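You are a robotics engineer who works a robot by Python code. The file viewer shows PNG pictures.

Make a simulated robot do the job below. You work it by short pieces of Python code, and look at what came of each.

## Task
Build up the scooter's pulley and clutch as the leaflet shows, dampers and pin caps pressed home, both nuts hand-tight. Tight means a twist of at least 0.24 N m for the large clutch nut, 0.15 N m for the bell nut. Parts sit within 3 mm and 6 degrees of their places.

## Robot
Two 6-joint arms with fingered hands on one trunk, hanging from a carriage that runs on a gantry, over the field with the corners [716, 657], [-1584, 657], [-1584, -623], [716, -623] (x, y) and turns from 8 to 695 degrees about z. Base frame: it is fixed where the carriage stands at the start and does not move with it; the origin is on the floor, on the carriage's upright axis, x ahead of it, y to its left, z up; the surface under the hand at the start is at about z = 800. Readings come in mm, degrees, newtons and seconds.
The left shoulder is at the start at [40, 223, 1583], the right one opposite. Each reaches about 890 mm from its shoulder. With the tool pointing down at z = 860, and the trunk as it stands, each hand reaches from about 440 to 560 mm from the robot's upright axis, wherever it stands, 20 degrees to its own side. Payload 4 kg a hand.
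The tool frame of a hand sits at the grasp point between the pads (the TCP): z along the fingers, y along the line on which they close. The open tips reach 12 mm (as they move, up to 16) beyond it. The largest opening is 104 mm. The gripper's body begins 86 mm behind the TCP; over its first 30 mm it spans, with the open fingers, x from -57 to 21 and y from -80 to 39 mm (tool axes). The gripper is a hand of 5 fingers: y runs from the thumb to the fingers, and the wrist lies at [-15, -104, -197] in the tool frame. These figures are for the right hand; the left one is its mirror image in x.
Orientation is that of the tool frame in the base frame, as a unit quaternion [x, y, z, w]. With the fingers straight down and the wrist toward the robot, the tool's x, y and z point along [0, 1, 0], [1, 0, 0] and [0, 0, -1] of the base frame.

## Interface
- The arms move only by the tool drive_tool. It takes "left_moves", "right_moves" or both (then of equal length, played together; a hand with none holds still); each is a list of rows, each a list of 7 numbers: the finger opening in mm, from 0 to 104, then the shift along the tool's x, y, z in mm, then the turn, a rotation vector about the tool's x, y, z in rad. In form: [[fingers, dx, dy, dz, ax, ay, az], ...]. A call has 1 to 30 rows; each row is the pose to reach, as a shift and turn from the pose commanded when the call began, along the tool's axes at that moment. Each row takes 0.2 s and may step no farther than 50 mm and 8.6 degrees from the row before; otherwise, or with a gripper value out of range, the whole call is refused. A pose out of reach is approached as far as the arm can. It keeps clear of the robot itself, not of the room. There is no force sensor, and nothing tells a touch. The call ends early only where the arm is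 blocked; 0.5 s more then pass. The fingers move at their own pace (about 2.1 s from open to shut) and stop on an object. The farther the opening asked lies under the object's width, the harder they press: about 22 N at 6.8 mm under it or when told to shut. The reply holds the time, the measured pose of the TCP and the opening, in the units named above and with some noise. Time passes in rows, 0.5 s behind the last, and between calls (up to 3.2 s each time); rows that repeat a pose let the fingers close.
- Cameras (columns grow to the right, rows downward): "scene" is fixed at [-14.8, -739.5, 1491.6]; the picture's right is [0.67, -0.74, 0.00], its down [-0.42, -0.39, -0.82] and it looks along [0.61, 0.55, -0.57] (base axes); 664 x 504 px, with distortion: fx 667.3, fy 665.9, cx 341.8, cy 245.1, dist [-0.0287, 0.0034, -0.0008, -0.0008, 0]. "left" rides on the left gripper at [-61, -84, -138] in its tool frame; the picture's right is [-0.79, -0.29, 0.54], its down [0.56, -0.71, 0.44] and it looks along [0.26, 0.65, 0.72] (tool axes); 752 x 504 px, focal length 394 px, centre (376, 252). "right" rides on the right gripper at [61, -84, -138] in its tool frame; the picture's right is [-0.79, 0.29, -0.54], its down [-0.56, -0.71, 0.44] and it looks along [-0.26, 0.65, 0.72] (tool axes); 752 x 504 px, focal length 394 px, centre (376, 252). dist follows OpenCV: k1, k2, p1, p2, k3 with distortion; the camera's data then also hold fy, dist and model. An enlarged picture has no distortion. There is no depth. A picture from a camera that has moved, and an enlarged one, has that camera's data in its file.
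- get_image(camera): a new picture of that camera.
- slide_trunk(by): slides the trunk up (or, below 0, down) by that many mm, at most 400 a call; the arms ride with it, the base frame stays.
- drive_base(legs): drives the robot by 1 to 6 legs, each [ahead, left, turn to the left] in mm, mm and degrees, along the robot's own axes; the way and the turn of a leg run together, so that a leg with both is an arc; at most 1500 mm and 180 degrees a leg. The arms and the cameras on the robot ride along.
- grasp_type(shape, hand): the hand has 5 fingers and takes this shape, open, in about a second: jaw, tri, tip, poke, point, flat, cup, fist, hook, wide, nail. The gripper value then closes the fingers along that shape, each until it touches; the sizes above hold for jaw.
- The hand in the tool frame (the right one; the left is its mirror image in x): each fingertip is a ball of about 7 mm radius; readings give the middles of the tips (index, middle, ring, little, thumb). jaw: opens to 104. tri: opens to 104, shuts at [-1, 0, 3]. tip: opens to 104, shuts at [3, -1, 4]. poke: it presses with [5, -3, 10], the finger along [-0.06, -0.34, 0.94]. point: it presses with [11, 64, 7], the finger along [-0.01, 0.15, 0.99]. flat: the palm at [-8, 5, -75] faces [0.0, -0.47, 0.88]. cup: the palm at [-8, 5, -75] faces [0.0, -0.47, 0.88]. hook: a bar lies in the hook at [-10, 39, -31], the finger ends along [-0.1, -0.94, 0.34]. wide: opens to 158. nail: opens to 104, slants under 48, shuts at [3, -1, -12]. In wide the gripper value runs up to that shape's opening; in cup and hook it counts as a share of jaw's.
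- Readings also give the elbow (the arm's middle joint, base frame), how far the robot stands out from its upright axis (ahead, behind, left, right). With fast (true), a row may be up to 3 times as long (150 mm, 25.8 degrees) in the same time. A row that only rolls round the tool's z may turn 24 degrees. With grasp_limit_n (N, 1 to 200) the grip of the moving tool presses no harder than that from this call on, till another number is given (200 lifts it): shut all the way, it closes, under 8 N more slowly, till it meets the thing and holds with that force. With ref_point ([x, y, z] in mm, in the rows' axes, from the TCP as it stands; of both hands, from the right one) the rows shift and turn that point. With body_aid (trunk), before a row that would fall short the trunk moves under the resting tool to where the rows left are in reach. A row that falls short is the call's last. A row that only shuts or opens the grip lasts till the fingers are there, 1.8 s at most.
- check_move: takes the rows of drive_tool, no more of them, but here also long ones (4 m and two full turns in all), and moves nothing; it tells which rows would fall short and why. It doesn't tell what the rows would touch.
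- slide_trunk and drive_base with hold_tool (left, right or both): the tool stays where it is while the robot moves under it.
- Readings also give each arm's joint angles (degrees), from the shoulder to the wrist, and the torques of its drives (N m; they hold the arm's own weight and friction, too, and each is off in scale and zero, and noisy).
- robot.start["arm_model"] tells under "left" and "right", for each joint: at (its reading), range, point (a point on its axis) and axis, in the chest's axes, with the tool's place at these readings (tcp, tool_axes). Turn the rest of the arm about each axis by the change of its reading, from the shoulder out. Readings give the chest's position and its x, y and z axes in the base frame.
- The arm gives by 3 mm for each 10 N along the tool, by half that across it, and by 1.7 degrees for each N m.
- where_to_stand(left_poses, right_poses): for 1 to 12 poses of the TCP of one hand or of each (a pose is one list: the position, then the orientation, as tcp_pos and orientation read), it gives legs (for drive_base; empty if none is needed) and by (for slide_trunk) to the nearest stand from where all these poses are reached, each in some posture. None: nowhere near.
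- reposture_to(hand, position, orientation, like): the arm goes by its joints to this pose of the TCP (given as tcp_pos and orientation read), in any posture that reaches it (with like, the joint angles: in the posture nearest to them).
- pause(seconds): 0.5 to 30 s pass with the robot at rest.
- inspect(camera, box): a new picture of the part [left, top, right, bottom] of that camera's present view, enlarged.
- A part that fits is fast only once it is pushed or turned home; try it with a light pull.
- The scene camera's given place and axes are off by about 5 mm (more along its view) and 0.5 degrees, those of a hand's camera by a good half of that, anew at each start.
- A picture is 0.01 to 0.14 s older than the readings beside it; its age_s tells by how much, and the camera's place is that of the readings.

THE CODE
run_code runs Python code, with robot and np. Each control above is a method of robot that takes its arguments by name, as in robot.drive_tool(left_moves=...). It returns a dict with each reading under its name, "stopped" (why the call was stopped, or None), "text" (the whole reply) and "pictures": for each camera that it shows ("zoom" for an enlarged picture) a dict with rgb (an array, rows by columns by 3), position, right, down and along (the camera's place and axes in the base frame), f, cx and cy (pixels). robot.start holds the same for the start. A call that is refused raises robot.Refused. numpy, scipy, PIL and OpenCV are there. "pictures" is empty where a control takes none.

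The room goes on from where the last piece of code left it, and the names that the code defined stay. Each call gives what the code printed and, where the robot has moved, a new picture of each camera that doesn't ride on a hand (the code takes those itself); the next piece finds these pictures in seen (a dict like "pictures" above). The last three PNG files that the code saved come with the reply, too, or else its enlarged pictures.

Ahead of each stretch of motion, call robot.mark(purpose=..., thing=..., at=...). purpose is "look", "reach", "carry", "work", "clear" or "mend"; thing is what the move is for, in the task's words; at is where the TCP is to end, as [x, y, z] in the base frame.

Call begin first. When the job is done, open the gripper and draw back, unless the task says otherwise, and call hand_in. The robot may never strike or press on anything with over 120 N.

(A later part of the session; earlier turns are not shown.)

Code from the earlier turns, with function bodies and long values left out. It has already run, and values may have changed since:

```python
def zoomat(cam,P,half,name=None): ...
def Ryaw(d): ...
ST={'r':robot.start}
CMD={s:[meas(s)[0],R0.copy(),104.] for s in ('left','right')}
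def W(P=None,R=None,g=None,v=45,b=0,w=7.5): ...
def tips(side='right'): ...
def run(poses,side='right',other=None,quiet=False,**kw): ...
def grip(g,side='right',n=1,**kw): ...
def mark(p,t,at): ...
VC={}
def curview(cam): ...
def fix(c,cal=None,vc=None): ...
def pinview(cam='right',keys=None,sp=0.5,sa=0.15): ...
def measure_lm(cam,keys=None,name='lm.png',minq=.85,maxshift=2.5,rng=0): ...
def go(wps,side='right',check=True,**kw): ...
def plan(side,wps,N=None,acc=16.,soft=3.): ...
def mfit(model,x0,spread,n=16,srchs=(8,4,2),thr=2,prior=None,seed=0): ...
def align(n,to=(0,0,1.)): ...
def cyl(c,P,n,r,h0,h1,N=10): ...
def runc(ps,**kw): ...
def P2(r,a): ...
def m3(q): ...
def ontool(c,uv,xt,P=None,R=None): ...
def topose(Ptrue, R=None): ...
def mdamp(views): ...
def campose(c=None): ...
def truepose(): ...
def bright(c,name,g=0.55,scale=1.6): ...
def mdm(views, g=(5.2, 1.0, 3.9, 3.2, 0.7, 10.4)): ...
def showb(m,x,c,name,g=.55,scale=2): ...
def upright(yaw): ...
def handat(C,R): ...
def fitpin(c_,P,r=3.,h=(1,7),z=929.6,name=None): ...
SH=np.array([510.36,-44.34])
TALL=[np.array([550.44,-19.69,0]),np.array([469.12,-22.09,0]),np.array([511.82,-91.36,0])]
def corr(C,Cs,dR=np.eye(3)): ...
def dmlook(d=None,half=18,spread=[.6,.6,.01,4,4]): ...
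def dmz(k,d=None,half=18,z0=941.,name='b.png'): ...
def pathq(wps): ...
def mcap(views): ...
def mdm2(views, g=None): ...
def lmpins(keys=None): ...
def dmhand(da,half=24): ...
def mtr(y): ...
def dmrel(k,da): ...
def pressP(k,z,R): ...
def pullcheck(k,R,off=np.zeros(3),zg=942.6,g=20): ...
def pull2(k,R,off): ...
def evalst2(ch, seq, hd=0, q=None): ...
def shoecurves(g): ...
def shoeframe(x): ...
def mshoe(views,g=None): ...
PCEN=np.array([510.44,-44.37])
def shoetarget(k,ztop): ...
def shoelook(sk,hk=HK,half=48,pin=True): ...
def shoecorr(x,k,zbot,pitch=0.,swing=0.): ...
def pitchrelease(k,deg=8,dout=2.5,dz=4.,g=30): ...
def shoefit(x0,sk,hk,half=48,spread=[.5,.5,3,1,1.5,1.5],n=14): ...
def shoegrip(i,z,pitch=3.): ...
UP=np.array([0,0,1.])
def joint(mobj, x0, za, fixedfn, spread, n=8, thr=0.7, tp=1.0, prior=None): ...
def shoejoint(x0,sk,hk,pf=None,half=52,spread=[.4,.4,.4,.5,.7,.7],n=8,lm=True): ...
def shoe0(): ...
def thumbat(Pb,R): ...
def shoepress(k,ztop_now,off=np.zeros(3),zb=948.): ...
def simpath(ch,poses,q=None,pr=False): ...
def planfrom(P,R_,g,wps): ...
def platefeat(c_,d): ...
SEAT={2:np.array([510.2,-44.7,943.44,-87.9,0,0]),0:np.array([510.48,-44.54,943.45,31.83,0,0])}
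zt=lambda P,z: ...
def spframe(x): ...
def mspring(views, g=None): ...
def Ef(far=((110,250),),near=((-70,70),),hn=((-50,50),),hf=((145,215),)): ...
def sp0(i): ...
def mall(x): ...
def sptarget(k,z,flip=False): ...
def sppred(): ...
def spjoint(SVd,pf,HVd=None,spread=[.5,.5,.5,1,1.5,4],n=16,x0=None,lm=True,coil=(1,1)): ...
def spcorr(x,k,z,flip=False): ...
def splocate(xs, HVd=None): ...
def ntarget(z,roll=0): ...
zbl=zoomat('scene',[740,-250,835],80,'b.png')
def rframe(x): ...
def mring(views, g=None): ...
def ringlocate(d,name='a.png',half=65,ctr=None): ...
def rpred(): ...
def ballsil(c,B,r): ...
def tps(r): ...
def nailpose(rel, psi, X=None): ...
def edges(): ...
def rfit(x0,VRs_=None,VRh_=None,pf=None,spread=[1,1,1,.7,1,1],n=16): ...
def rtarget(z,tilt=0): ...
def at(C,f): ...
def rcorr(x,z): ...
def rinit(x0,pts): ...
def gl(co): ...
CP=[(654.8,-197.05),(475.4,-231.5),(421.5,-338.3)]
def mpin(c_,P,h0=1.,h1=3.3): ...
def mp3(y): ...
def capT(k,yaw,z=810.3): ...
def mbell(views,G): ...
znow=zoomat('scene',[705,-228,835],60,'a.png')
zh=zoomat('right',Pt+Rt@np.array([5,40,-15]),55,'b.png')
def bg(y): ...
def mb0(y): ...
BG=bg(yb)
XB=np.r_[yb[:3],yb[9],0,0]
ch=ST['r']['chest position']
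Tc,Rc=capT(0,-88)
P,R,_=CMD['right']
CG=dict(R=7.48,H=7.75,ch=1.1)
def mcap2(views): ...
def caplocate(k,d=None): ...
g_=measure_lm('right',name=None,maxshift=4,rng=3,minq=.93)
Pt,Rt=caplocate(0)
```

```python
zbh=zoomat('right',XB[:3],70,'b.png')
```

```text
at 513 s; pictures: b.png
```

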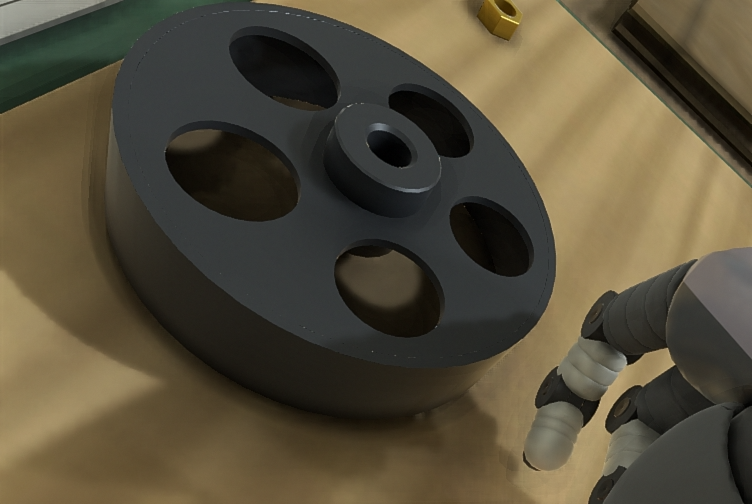

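```python
VC.pop(curview('right'),None); za=zoomat('right',[*CP[0],818],22); zbh=zoomat('right',XB[:3],70)
mc_=mcap2([(za,dict(far=((120,265),),bot=((-80,55),),side=(0,1)))])
VBh=dict(top=((80,280),(-60,60)),bot=((-60,50),),win=(0,1,2,3,4),hubbase=((-70,70),),hubtop=((-70,70),),hubside=(0,1))
VBs=dict(top=((100,260),(-70,70)),bot=((-80,80),),side=(0,1),win=(0,1,2,3,4),hubbase=((-70,70),),hubtop=((-70,70),),hubside=(0,1))
def mj(y):
    G=dict(BG); G['Rh']=y[0]; G['hh']=y[1]
    return mbell([(zbl,VBs),(zbh,VBh)],G)(XB)+mc_(np.r_[CP[0],821.4,0,0])
y,mm=joint(mj,np.r_[15,9.5],za,None,[.4,1],n=20,tp=2.)
showb(mm,y,zbh,'b.png',g=.6,scale=1.3); showb(mm,y,zbl,'c.png',g=.6,scale=1.3); showb(mm,y,za,'a.png',g=.8,scale=1)
Pt,Rt=truepose(); print(Pt,Rt.T@(np.r_[CP[0],821.4]-Pt))
```

```text
score 0.83 [14.99 10.52 -0.25 -0.15 -0.23]
  score 0.83 [14.99 10.53 -0.25 -0.16 -0.23]
  score 0.83 [14.99 10.53 -0.25 -0.15 -0.23]
[ 650.33 -199.02  822.94] [ 4.53 -1.84  1.52]
at 513 s; pictures: b.png, c.png, a.png
```

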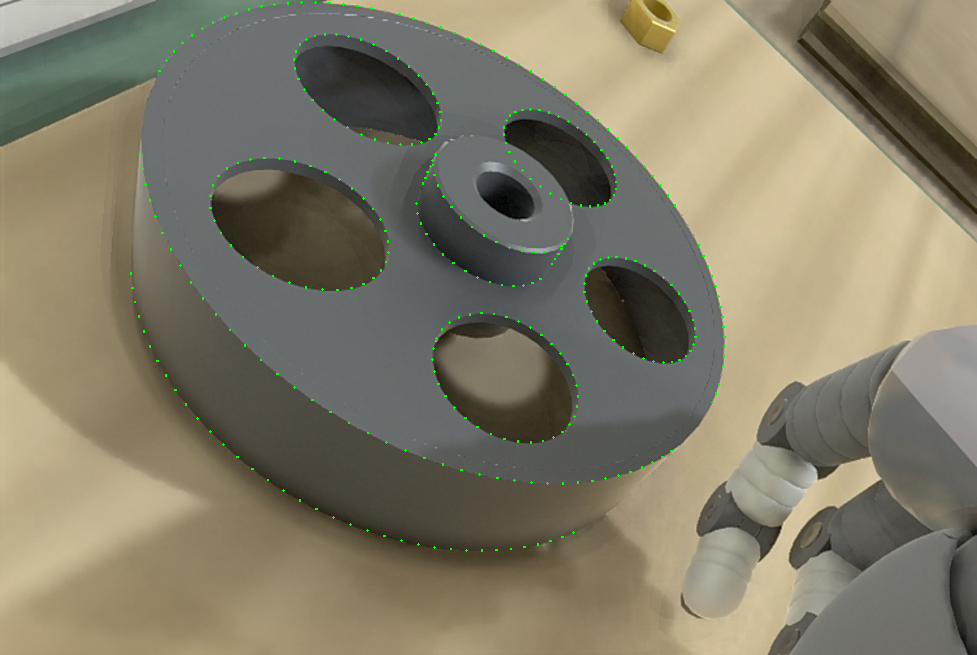

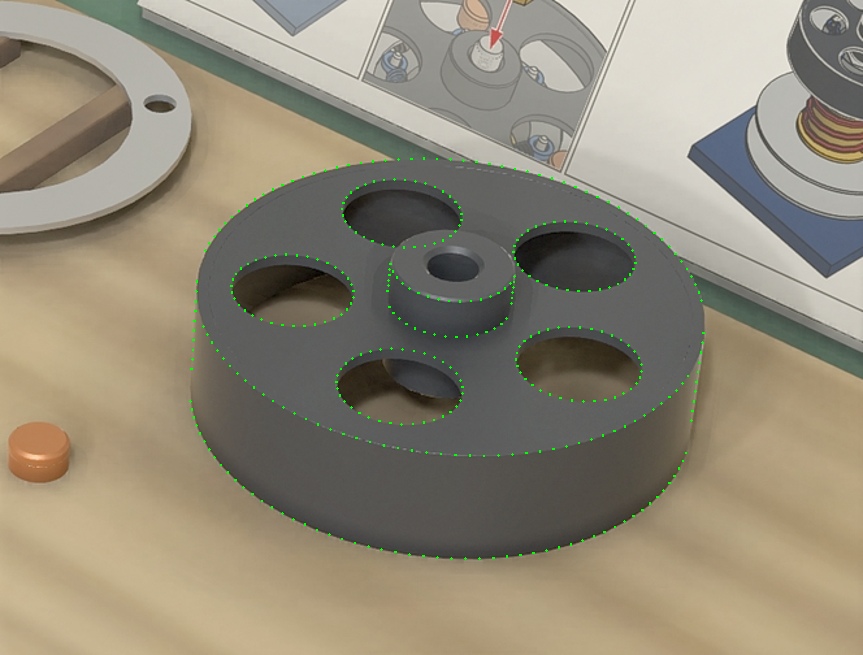

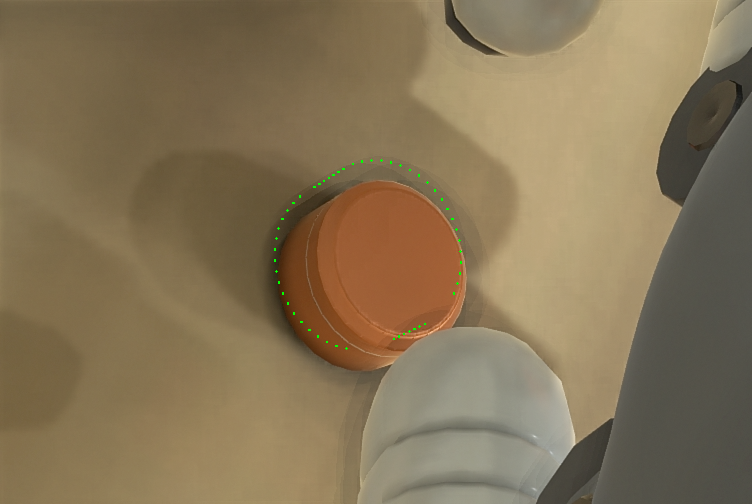

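```python
BG['Rh']=15.; BG['hh']=10.55
y=mfit(lambda y:mc_(np.r_[y,821.4,0,0]),np.array(CP[0]),[1.5,1.5],n=20,thr=.7); CP[0]=tuple(y)
Tc,Rc=capT(0,-88); print(Tc)
go([W(topose(Tc),Rc,26,v=5)])
Pt,Rt=caplocate(0)
```

```text
score 0.68 [ 653.72 -195.62]
  score 0.67 [ 653.72 -195.62]
  score 0.65 [ 653.73 -195.6 ]
[ 650.2  -197.95  810.3 ]
right t 514.0 tcp [ 650.  -197.6  809.9] err [-2.34  0.1  -0.76] rot err [-0.12  0.34 -0.28] yaw -88.3 w 27.6 stopped None
  score 0.93 [-1.61 -0.91 -1.09]
  score 0.92 [-1.63 -0.93 -1.11]
  score 0.92 [-1.64 -0.95 -1.13]
tcp [ 649.31 -198.25  808.83] cap top in tool [  4.4   -2.48 -12.6 ] [[7.9, 19.1, -11.7], [-0.1, -20.6, -13.0]]
at 514 s; pictures: scene, a.png
```

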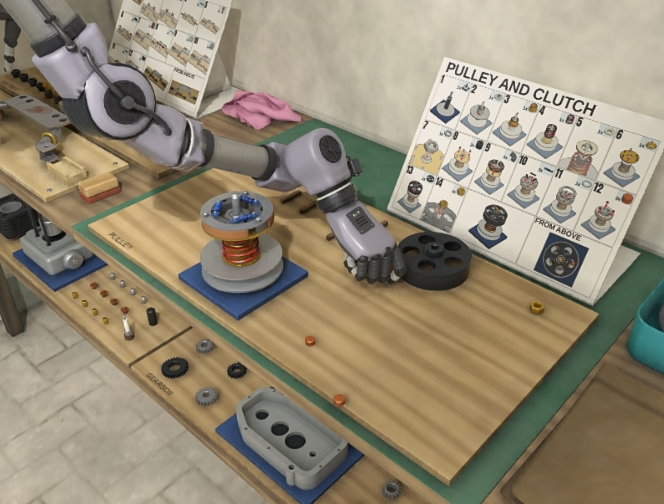

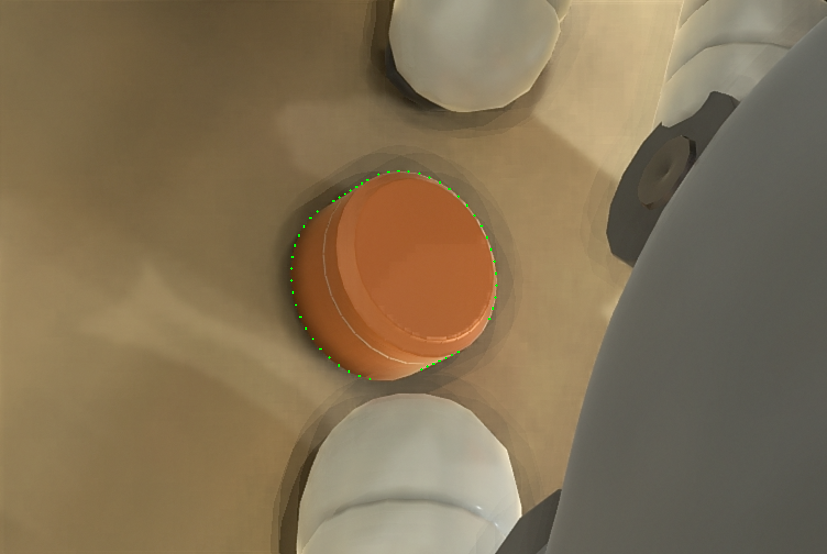

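```python
grip(0,grasp_limit_n=7); print(tips()[[0,4]])
def capin(d=None,name='a.png',z0=-11.5):
    Pt,Rt=truepose(); X=Pt+Rt@np.array([3.6,-2.2,z0]); za=zoomat('right',X-[0,0,3],22); m=mcap2([(za,d or dict(far=((170,235),),bot=((-70,40),),side=(0,),top=((-50,50),(170,235))))])
    y=mfit(m,np.r_[X,0,0],[1,1,1,3,3],n=30,thr=.7,prior=[3,3,1.5,5,5]); showb(m,y,za,name,g=.8,scale=1.1); print('cap top in tool',Rt.T@(y[:3]-Pt),'tilt',y[3:]); return y
y=capin()
```

```text
right t 515.3 tcp [ 650.1 -197.8  810.4] err [-2.24 -0.1  -0.26] rot err [-0.12  0.23 -0.28] yaw -88.3 w 10.9 stopped None
[[  7.2   8.8 -12.6]
 [  1.3 -15.4 -14.5]]
  score 0.64 [ 655.31 -194.53  822.39    1.01   -1.08]
  score 0.61 [ 655.34 -194.51  822.44    1.12   -1.86]
  score 0.61 [ 655.3  -194.55  822.37    1.06   -1.7 ]
cap top in tool [  4.25  -2.91 -11.99] tilt [ 1.01 -1.08]
at 515 s; pictures: scene, a.png
```

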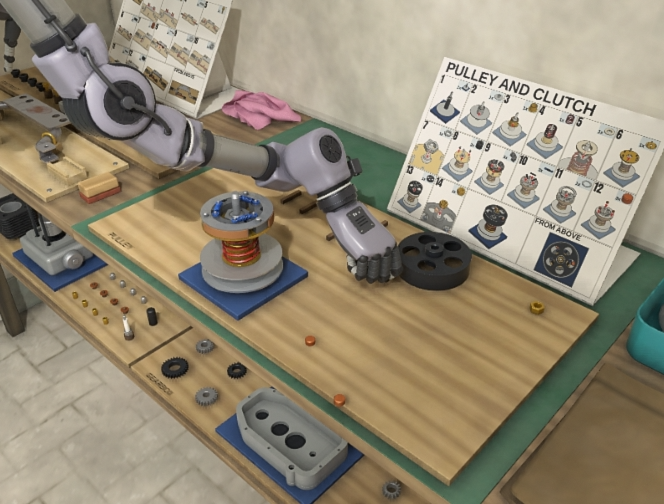

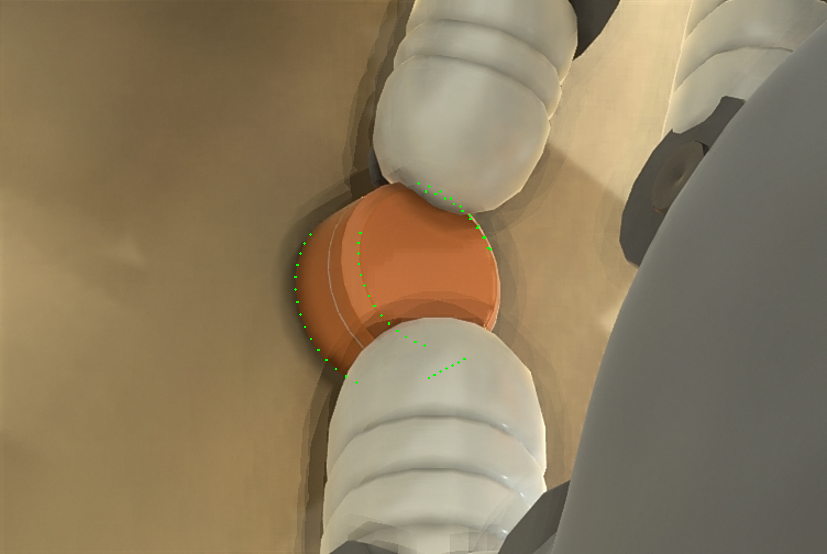

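```python
P,R,_=CMD['right']
mark('carry','first pin cap',[TALL[0][0],TALL[0][1],941])
go([W(P+[0,0,8],R,0,v=4,b=3),W(P+[-14,14,45],Ryaw(-70),0,v=14)])
print(tips()[[0,4]])
HC=dict(far=((125,180),),bot=((-80,20),),side=(1,),top=((-100,-5),))
y=capin(HC,z0=-10.5); zb=zoomat('scene',y[:3],22,'b.png')
```

```text
right t 517.4 tcp [ 636.6 -183.6  855.9] err [-1.74  0.1   0.24] rot err [-0.32 -0.17 -0.19] yaw -70.2 w 7.2 stopped None
[[  6.9   7.8 -12.9]
 [  0.2 -14.3 -12.9]]
  score 0.85 [ 637.36 -178.92  864.33    0.92    1.77]
  score 0.85 [ 637.35 -178.98  864.24    0.96    1.75]
  score 0.85 [ 637.36 -178.98  864.26    0.87    1.74]
cap top in tool [ 3.54 -3.5  -9.54] tilt [0.92 1.77]
at 517 s; pictures: scene, a.png, b.png
```

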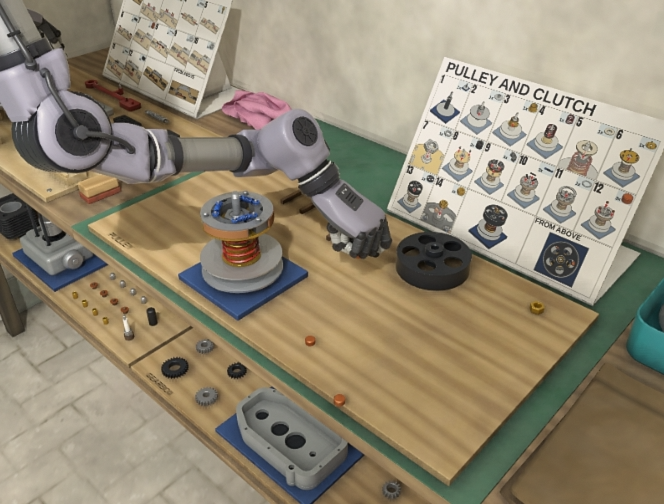

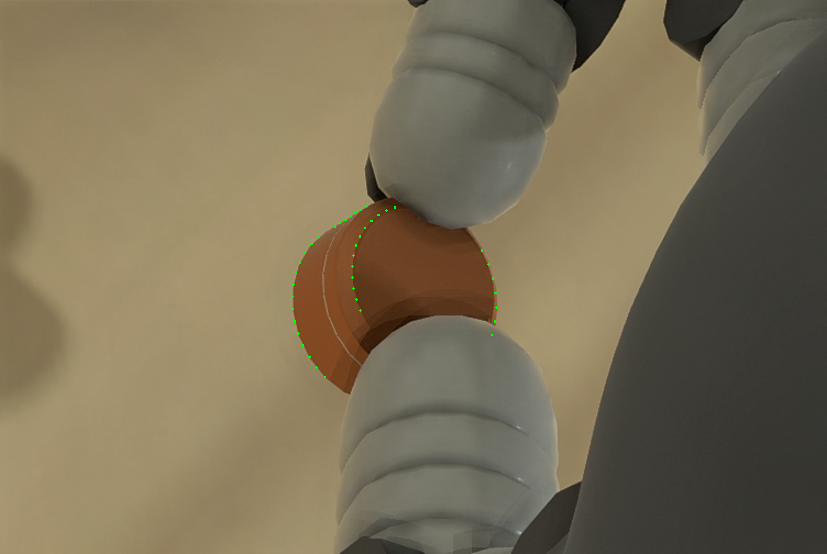

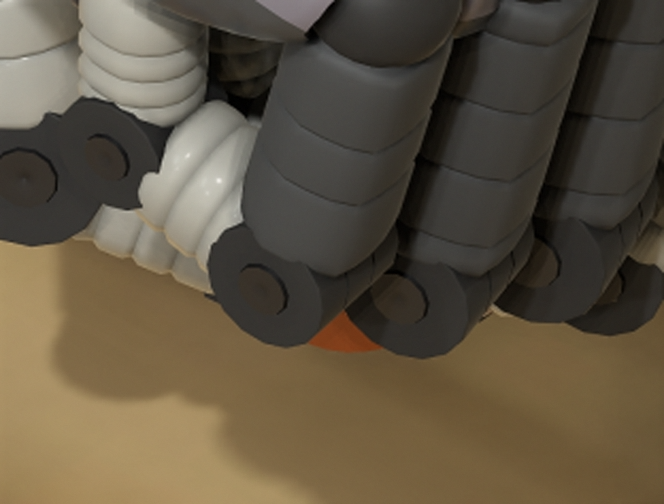

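```python
CI=np.array([3.4,-3.2,-9.1])
PIN=[np.r_[PCEN+[.3,-.2],0]+P2(47.0,32.3+120*k) for k in range(3)]
def capover(k,yaw,ztop): R=Ryaw(yaw); return np.r_[PIN[k][:2],ztop]-R@CI,R
Ph,Rh=capover(0,-47,962); offc=np.array([1.6,.3,0])
ps=plan('right',[W([612,-125,960],Ryaw(-58),0,v=42,b=35),W(Ph+offc+[10,-14,14],Ryaw(-48),0,v=32,b=10),W(Ph+offc,Rh,0,v=10)])
for p in ps: print(np.round(p[0]),end=' ')
runc(ps); print(tips()[[0,4]])
g_=measure_lm('right',name=None,maxshift=4,rng=3,minq=.93)
if g_: pinview(sp=.8,sa=.12)
y=capin(HC,z0=-9.5); zb=zoomat('scene',y[:3]-[0,0,6],24,'b.png'); zr_=zoomat('right',np.r_[SH+[18,10],948],58,'c.png')
```

```text
[ 637. -180.  862.] [ 632. -170.  880.] [ 625. -153.  910.] [ 615. -133.  943.] [ 603. -109.  959.] [588. -83. 963.] [573. -57. 965.] [563. -41. 966.] [559. -33. 962.] [555. -28. 957.] [552. -25. 954.] [552. -24. 953.] right t 520.2 tcp [550.3 -23.6 952.7] err [-1.46  0.21 -0.2 ] rot err [-0.19  0.17 -0.08] yaw -47.1 w 7.2 stopped None
[[  6.9   7.8 -12.9]
 [  0.2 -14.3 -12.9]]
  score 0.85 [550.87 -16.59 963.     1.59   3.21]
  score 0.85 [550.86 -16.57 963.01   1.61   3.27]
  score 0.85 [550.88 -16.6  962.98   1.62   3.25]
cap top in tool [  4.06  -4.08 -10.19] tilt [1.59 3.21]
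at 520 s; pictures: scene, a.png, b.png, c.png
```

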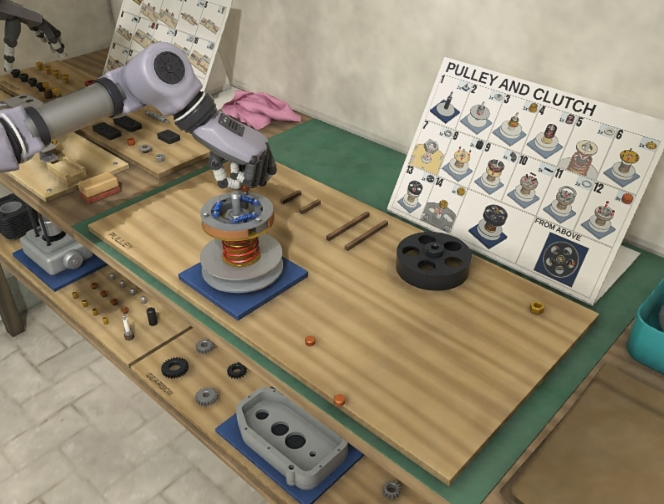

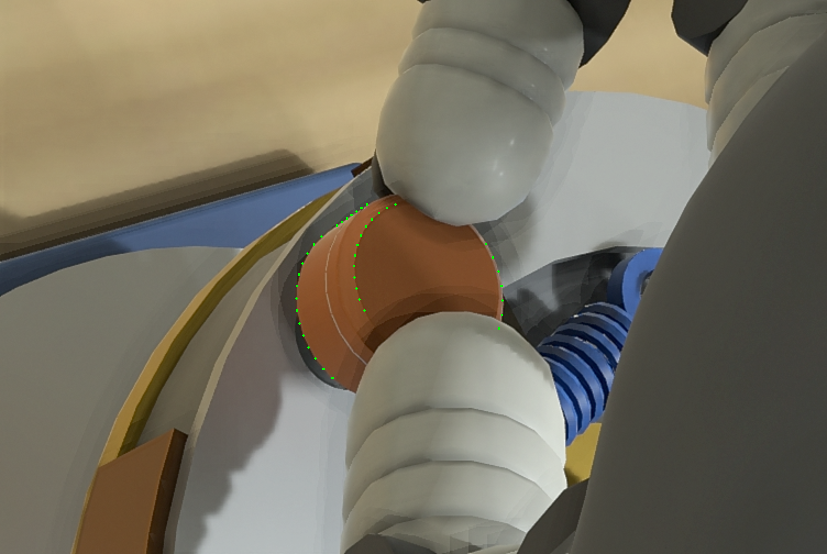

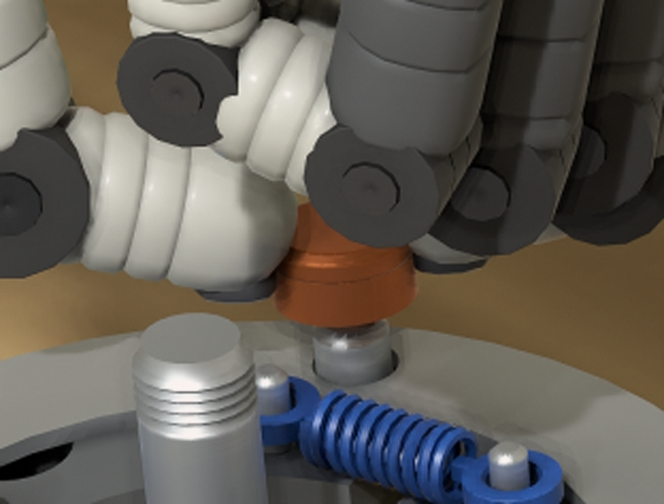

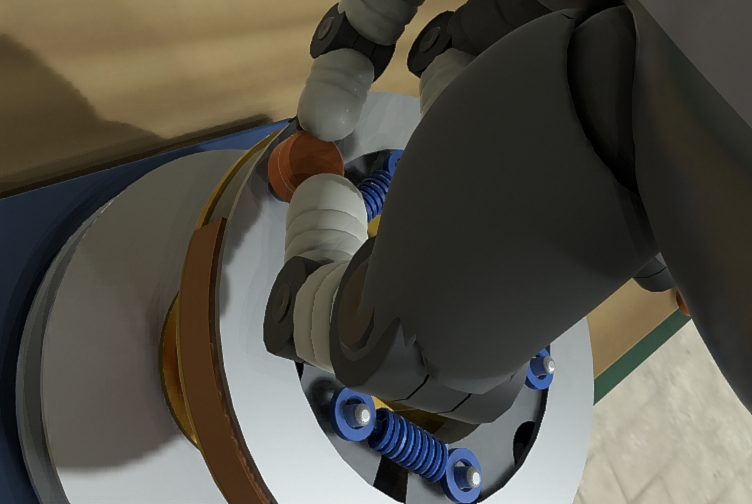

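```python
def pinmodel(c_,P,top=True):
    v=fix(c_)['position']-np.r_[P[:2],948]; vb=np.degrees(np.arctan2(v[1],v[0]))
    return cyl(c_,np.r_[P[:2],945.43],UP,4,.3,2.8,N=8)
# all three pins from close scene views, with the plate's turn and middle as unknowns
zp=[zoomat('scene',np.r_[PIN[k][:2],948],13) for k in range(3)]
def mp3(y): return sum([pinmodel(zp[k],np.r_[PCEN+y[:2],0]+P2(47.0,31.68+120*k+y[2])) for k in range(3)],[])+sum([mshoe([(zs_,'p1 p2')])(SEAT[k]) for k,zs_ in ()],[])
y=mfit(mp3,np.zeros(3),[.3,.3,1],n=12,thr=.7,prior=[.5,.5,5])
for k,n_ in enumerate('abc'): showb(mp3,y,zp[k],n_+'.png',g=.8,scale=1.)
print(SEAT, SH, PCEN)
```

```text
score 0.58 [-0.16 -0.6   0.67]
  score 0.58 [-0.16 -0.61  0.68]
  score 0.57 [-0.2  -0.65  0.67]
{2: array([510.37, -44.8 , 943.43, 271.88,   0.  ,   0.  ]), 0: array([510.73, -44.32, 943.42,  31.57,  -0.01,   0.36]), 1: array([510.29, -44.28, 943.42, 152.17,  -0.01,   0.01])} [510.36 -44.34] [510.44 -44.37]
at 520 s; pictures: a.png, b.png, c.png
```

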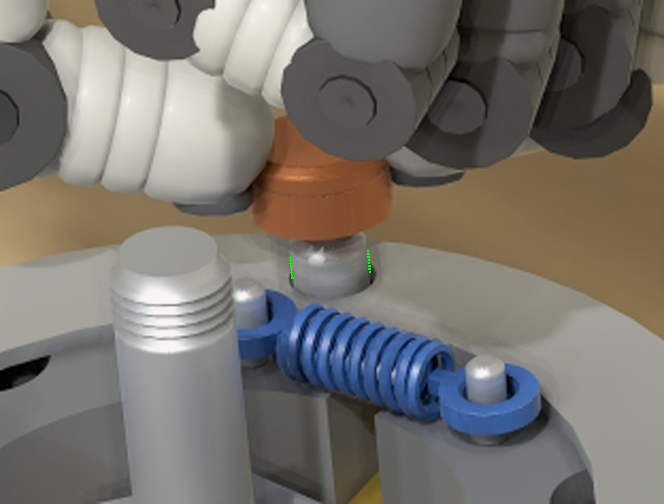

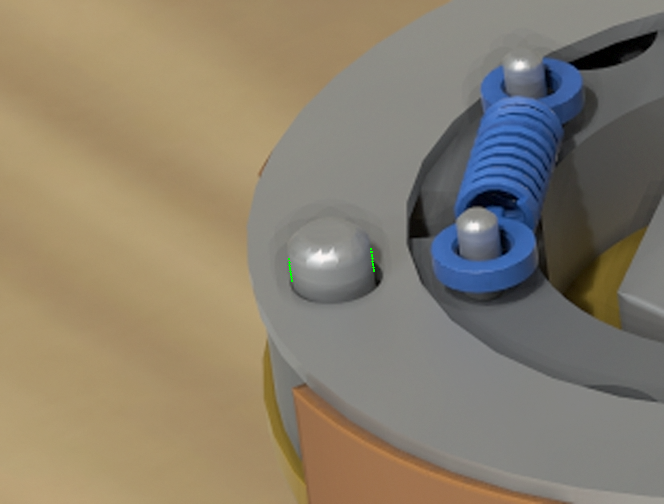

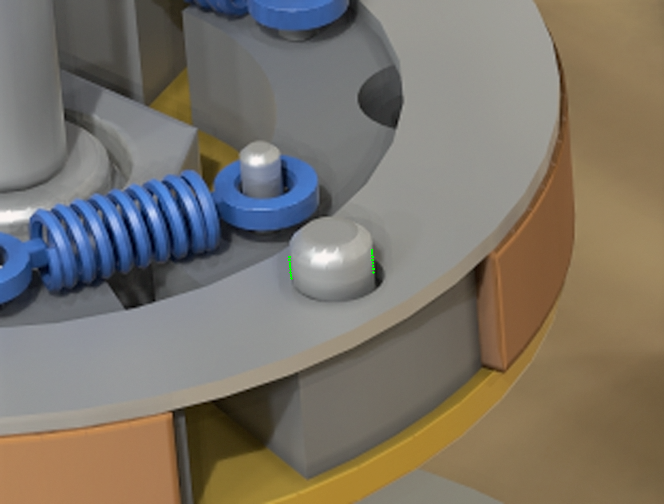

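```python
PC2=np.array([510.6,-44.5]); PIN=[np.r_[PC2,0]+P2(47.0,32.35+120*k) for k in range(3)]
for k in SEAT: SEAT[k]=SEAT[k]+np.r_[.1,-.1,0,.67,0,0]
XRs=np.r_[510.57,-44.9,945.42,32.4,0,0]
def capfit(SVd,fixd,HVd=None,z0=None,n=20,lm=True):
    VC.pop(curview('right'),None)
    if lm and measure_lm('right',name=None,maxshift=4,rng=3,minq=.93): pinview(sp=.8,sa=.12)
    Pt,Rt=truepose(); X=Pt+Rt@CI; za=zoomat('right',X-[0,0,3],22); zb=zoomat('scene',X-[0,0,5],18); zr_=zoomat('right',(X+np.r_[SH,948])/2,58)
    fx=lambda: mring([(zr_,fixd['ring'])])(XRs)+platefeat(zr_,{'shoes':fixd.get('shoes',{}),'tip':fixd.get('tip',False)})
    v=curview('right'); t=mfit(lambda t:[(c_,P-t) for c_,P in fx()],np.zeros(3),[1.5,1.5,1.5],n=20,thr=.7,prior=[2,2,1.5]); VC[v]=VC.get(v,np.zeros(6))+np.r_[t,0,0,0]
    Pt,Rt=truepose(); X=Pt+Rt@CI
    m=mcap2([(za,HVd or HC)]+([(zb,SVd)] if SVd else []))
    y,mm=joint(m,np.r_[X,0,0],za,fx,[.7,.7,.7,2,2],n=n,prior=[5,5,5,5,5])
    showb(mm,y,za,'a.png',g=.8,scale=1.); showb(mm,y,zb,'b.png',g=.8,scale=1.1); showb(mm,y,zr_,'c.png',g=.8,scale=1.2)
    Pt,Rt=truepose(); print('cap',y,'in tool',Rt.T@(y[:3]-Pt),'tcp',Pt); return y
def capcorr(y,k,ztop,level=True):
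    n=np.array([np.tan(np.radians(y[3])),np.tan(np.radians(y[4])),1.]); n/=np.linalg.norm(n); Bm=y[:3]-7.75*n
    print('mouth off',np.round((Bm-PIN[k])[:2],2),'z',round(Bm[2],2))
    return corr(Bm,np.r_[PIN[k][:2],ztop-7.75],align(n,np.array([0,0,1.])) if level else np.eye(3))
F0=dict(ring=dict(ot=((-32,-12),),ob=((15,95),),it=((50,85),)),shoes={0:'p2 l1',1:'p1'})
y=capfit(dict(bot=((-80,80),),side=(0,1),seam=((-60,20),)),F0); print(capcorr(y,0,958.5))
```

```text
score 0.47 [-0.2  -0.54 -0.4 ]
  score 0.46 [0.83 2.44 0.13]
  score 0.46 [0.65 1.88 3.53]
  score 0.58 [550.79 -18.17 961.01   2.28   2.44  -0.07  -0.08  -0.21]
  score 0.56 [551.2  -17.66 960.63   2.18   2.56   0.28   0.71  -0.21]
  score 0.54 [551.13 -17.74 960.69   2.15   2.54   0.22   0.59  -0.19]
cap [550.79 -18.17 961.01   2.28   2.44] in tool [ 3.55 -3.25 -8.81] tcp [550.37 -22.98 952.21]
mouth off [0.18 0.85] z 953.27
(array([551.61, -24.64, 950.22]), array([[ 0.73,  0.68,  0.04],
       [ 0.68, -0.73,  0.04],
       [ 0.06, -0.  , -1.  ]]))
at 520 s; pictures: a.png, b.png, c.png
```

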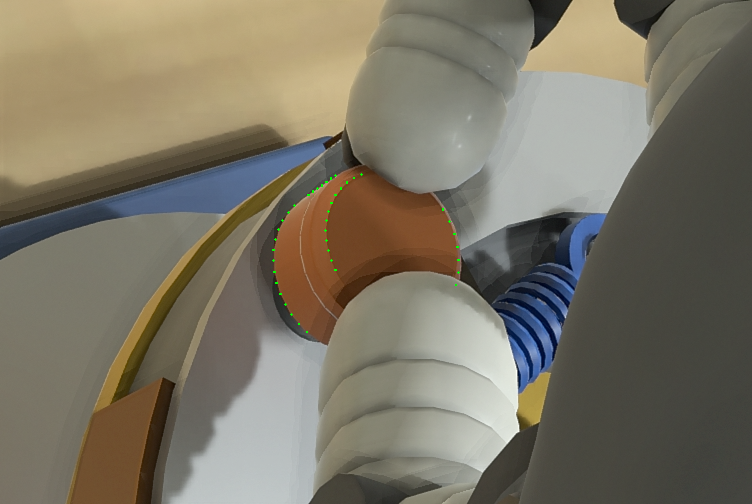

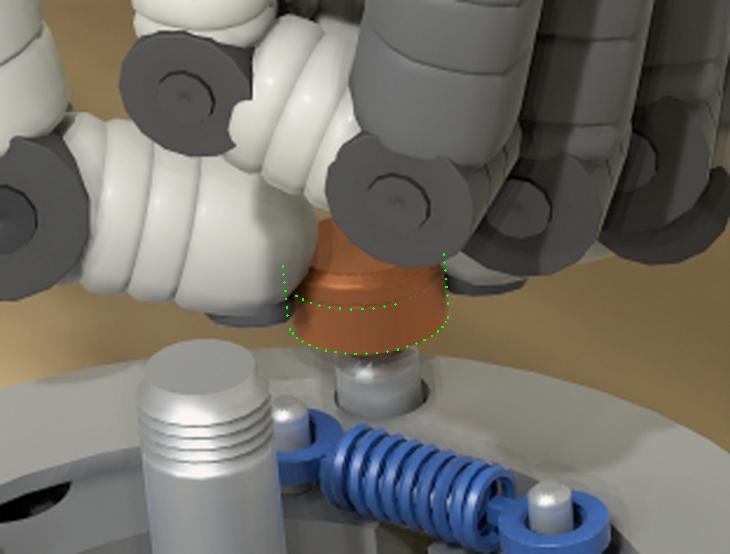

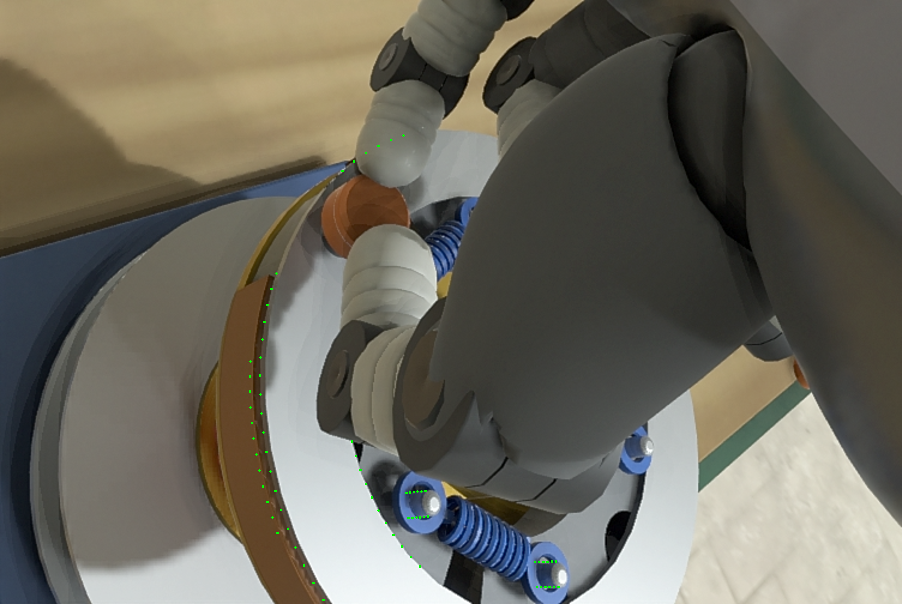

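```python
F0=dict(ring=dict(ot=((18,95),(152,200),(-62,-50)),it=((62,85),),ib=((150,175),)),shoes={0:'p2',1:'p1 p2'})
y=capfit(dict(bot=((-80,80),),side=(0,1),seam=((-60,20),)),F0); print(capcorr(y,0,958.5))
```

```text
score 0.59 [-0.25 -0.47 -0.14]
  score 0.59 [-0.25 -0.48 -0.14]
  score 0.59 [-0.25 -0.48 -0.15]
  score 0.63 [550.73 -18.27 961.09   2.21   2.48  -0.09  -0.11  -0.19]
  score 0.62 [550.73 -18.28 961.09   2.18   2.5   -0.09  -0.1   -0.17]
  score 0.62 [550.77 -18.28 961.1    2.08   2.53  -0.05  -0.09  -0.13]
cap [550.73 -18.27 961.09   2.21   2.48] in tool [ 3.47 -3.13 -8.61] tcp [550.29 -22.95 952.49]
mouth off [0.13 0.74] z 953.35
(array([551.66, -24.53, 950.14]), array([[ 0.73,  0.68,  0.04],
       [ 0.68, -0.73,  0.04],
       [ 0.06, -0.01, -1.  ]]))
at 520 s; pictures: a.png, b.png, c.png
```

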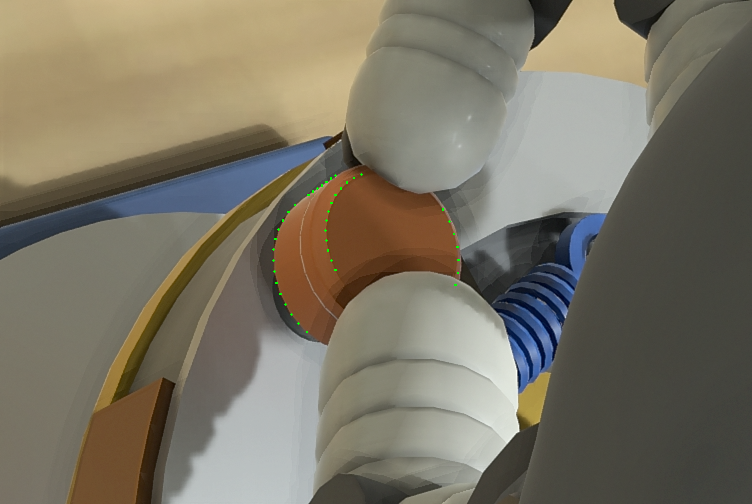

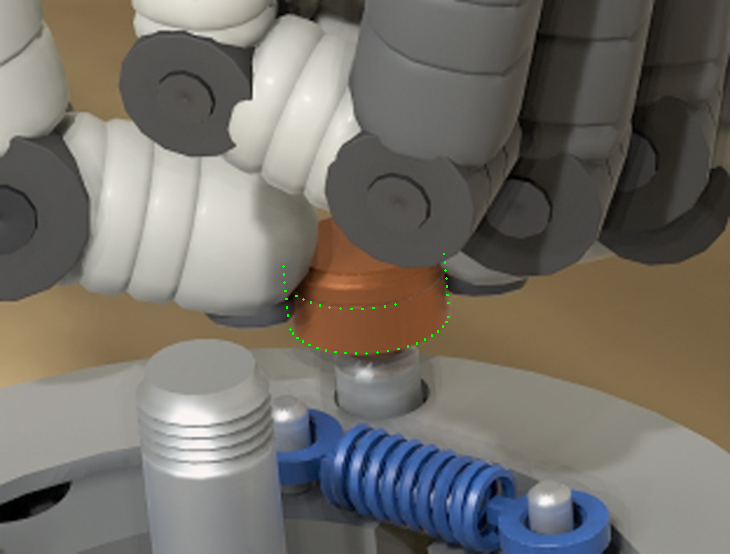

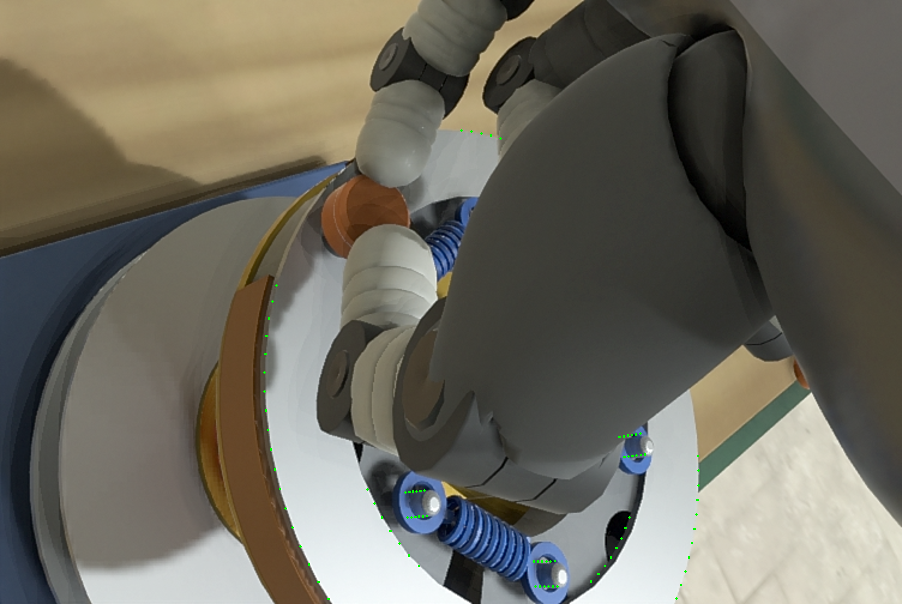

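```python
P1,R1=capcorr(y,0,958.6); P2_,R1=capcorr(y,0,953.2)
mark('work','first pin cap',P2_)
go([W(P1,R1,0,v=2,w=1.5,b=.5),W(P2_,R1,0,v=1.8)])
print(tips()[[0,4]],ST['r']['right_joint torques'])
SC0=dict(bot=((-50,80),),side=(1,),seam=((-50,20),))
y=capfit(SC0,F0); capcorr(y,0,953.2);
```

```text
mouth off [0.13 0.74] z 953.35
mouth off [0.13 0.74] z 953.35
right t 521.6 tcp [550.9 -24.7 946. ] err [-0.76 -0.17  1.16] rot err [-0.4   0.07 -0.15] yaw -47.1 w 7.6 stopped None
[[  6.9   7.8 -12.9]
 [  0.2 -14.3 -12.9]] [1.58, 2.59, 2.1, 6.97, -1.25, 0.73, 0.03]
  score 0.56 [0.49 0.7  0.72]
  score 0.55 [0.46 0.69 0.7 ]
  score 0.54 [0.44 0.68 0.67]
  score 0.64 [550.16 -19.46 954.81  -3.14   1.    -0.02  -0.01  -0.03]
  score 0.63 [550.16 -19.46 954.81  -3.27   1.12  -0.    -0.01  -0.02]
  score 0.63 [550.18 -19.47 954.82  -3.09   1.07  -0.01  -0.02  -0.03]
cap [550.16 -19.46 954.81  -3.14   1.  ] in tool [ 3.45 -3.71 -8.69] tcp [550.5  -24.22 945.96]
mouth off [ 0.28 -0.25] z 947.08
at 522 s; pictures: scene, a.png, b.png, c.png
```

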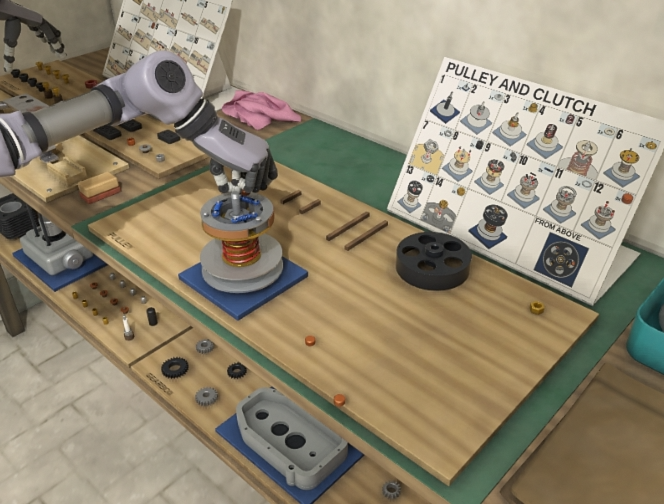

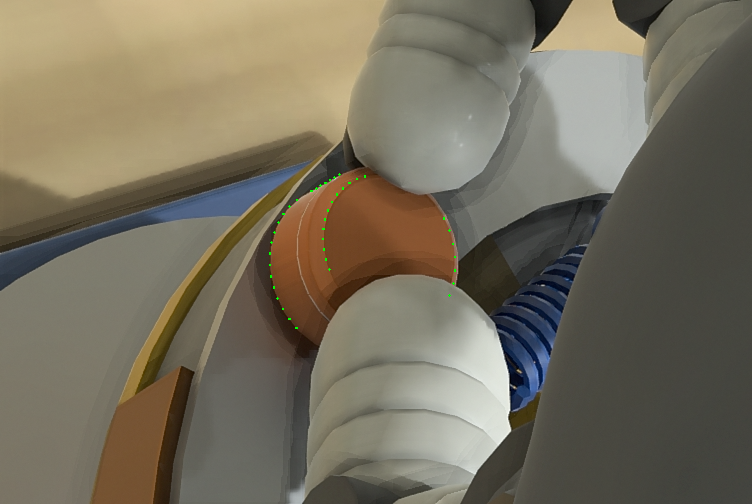

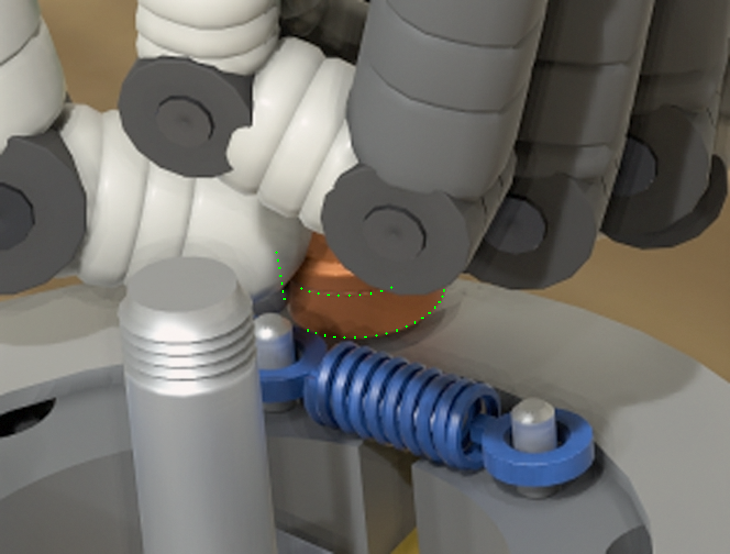

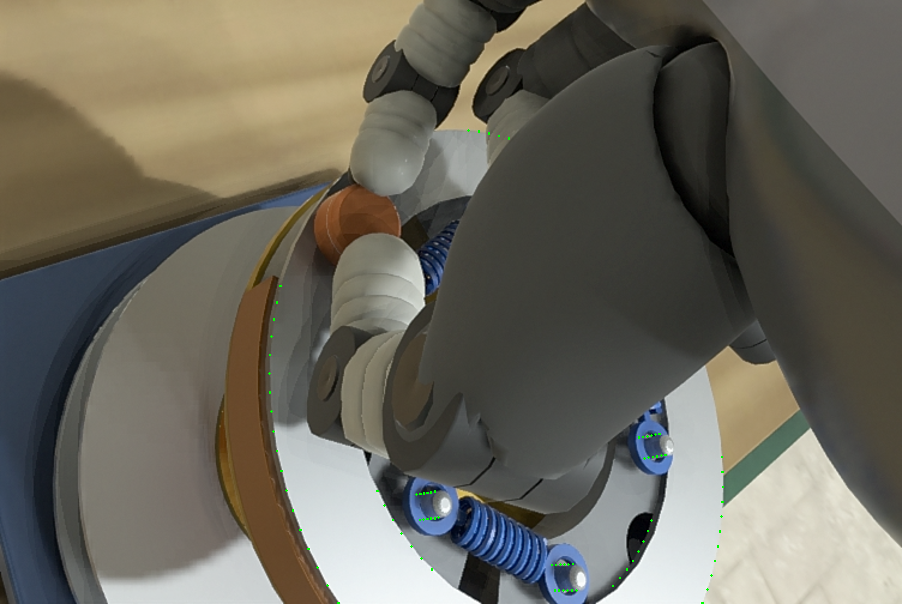

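```python
P,R,_=CMD['right']; Pseat=P.copy()
run([(P+[0,0,-1.5],R,0),(P+[0,0,-3],R,0),(P+[0,0,-4.5],R,0),(P+[0,0,-5],R,0)],grasp_limit_n=14)
print(tips()[[0,4]],ST['r']['right_joint torques'])
y=capfit(SC0,F0); capcorr(y,0,953.2);
```

```text
right t 522.5 tcp [550.3 -25.7 943.8] err [-1.36 -1.17  3.96] rot err [-0.46 -0.08 -0.05] yaw -47.0 w 7.9 stopped None
[[  7.3   8.2 -12.4]
 [  0.2 -14.3 -12.9]] [0.4, 2.51, 1.98, 3.92, -0.36, 0.33, -0.05]
  score 0.57 [0.97 0.73 0.48]
  score 0.57 [0.96 0.71 0.45]
  score 0.57 [0.96 0.72 0.46]
  score 0.60 [550.06 -19.9  953.77  -5.68  -0.84   0.13   0.08   0.15]
  score 0.60 [550.05 -19.9  953.8   -5.19  -1.08   0.1    0.04   0.11]
  score 0.60 [550.02 -19.9  953.79  -5.44  -0.87   0.08   0.03   0.08]
cap [550.06 -19.9  953.77  -5.68  -0.84] in tool [ 2.96 -3.79 -9.22] tcp [550.81 -24.37 944.4 ]
mouth off [ 0.52 -0.43] z 946.05
at 523 s; pictures: scene, a.png, b.png, c.png
```

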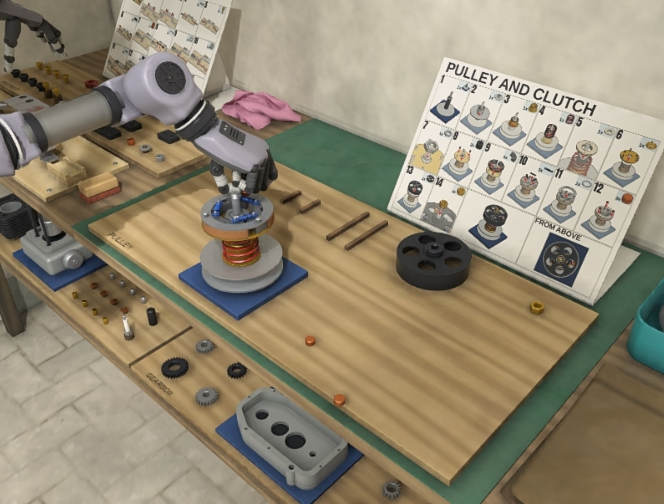

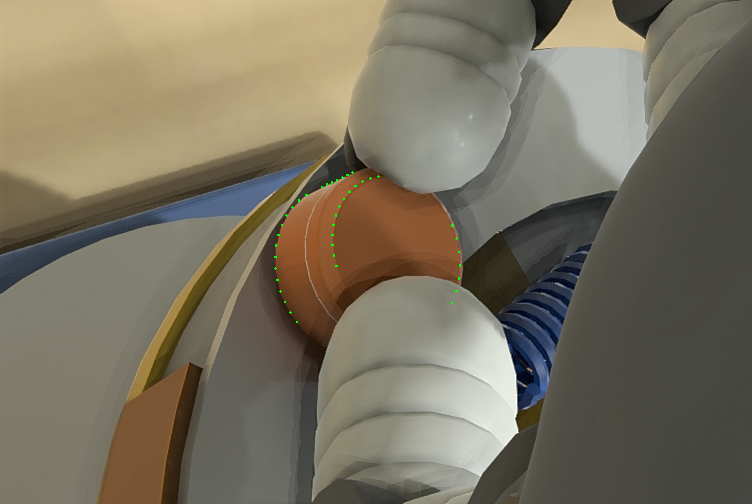

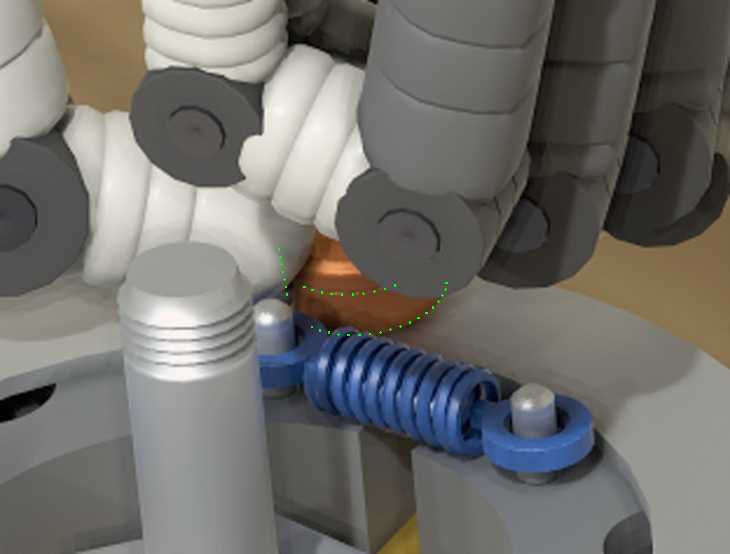

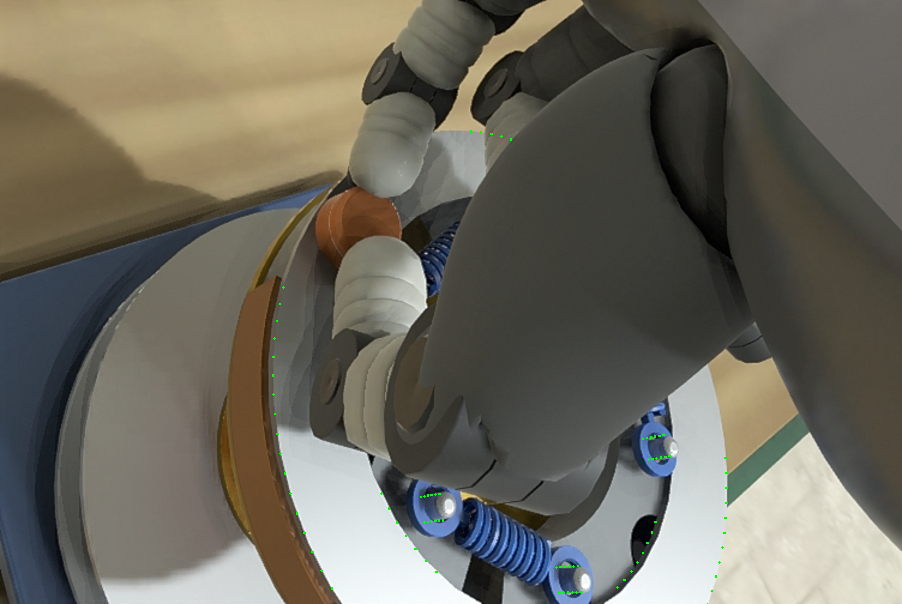

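```python
P=Pseat+[0,0,.6]
run([(P+[0,0,-3],R,0),(P+[0,0,-1],R,0),(P,R,0)],grasp_limit_n=4)
run([(P+[0,0,1],R,0),(P+[0,0,2],R,0),(P+[0,0,2.6],R,0)])
print(tips()[[0,4]],ST['r']['right_joint torques'])
y=capfit(SC0,F0); capcorr(y,0,953.2);
```

```text
right t 523.6 tcp [549.8 -24.6 945.7] err [-1.86 -0.07  0.26] rot err [-0.55  0.14 -0.19] yaw -47.2 w 8.2 stopped None
right t 524.4 tcp [550.2 -25.1 947.6] err [-1.46 -0.57 -0.44] rot err [-0.55  0.14 -0.19] yaw -47.2 w 7.0 stopped None
[[  6.7   8.5 -12.5]
 [  0.8 -15.5 -13.3]] [1.65, 2.59, 2.44, 8.16, -1.33, 0.61, 0.03]
  score 0.55 [ 0.37 -0.25  0.54]
  score 0.55 [ 0.37 -0.25  0.54]
  score 0.55 [ 0.36 -0.25  0.54]
  score 0.66 [550.48 -19.63 955.91  -0.33   0.7   -0.02  -0.06  -0.1 ]
  score 0.66 [550.49 -19.63 955.92  -0.4    0.66  -0.02  -0.05  -0.07]
  score 0.65 [550.5  -19.64 955.91  -0.53   0.63  -0.    -0.05  -0.06]
cap [550.48 -19.63 955.91  -0.33   0.7 ] in tool [ 3.77 -3.17 -7.96] tcp [550.17 -24.24 947.77]
mouth off [ 0.22 -0.37] z 948.16
at 524 s; pictures: scene, a.png, b.png, c.png
```

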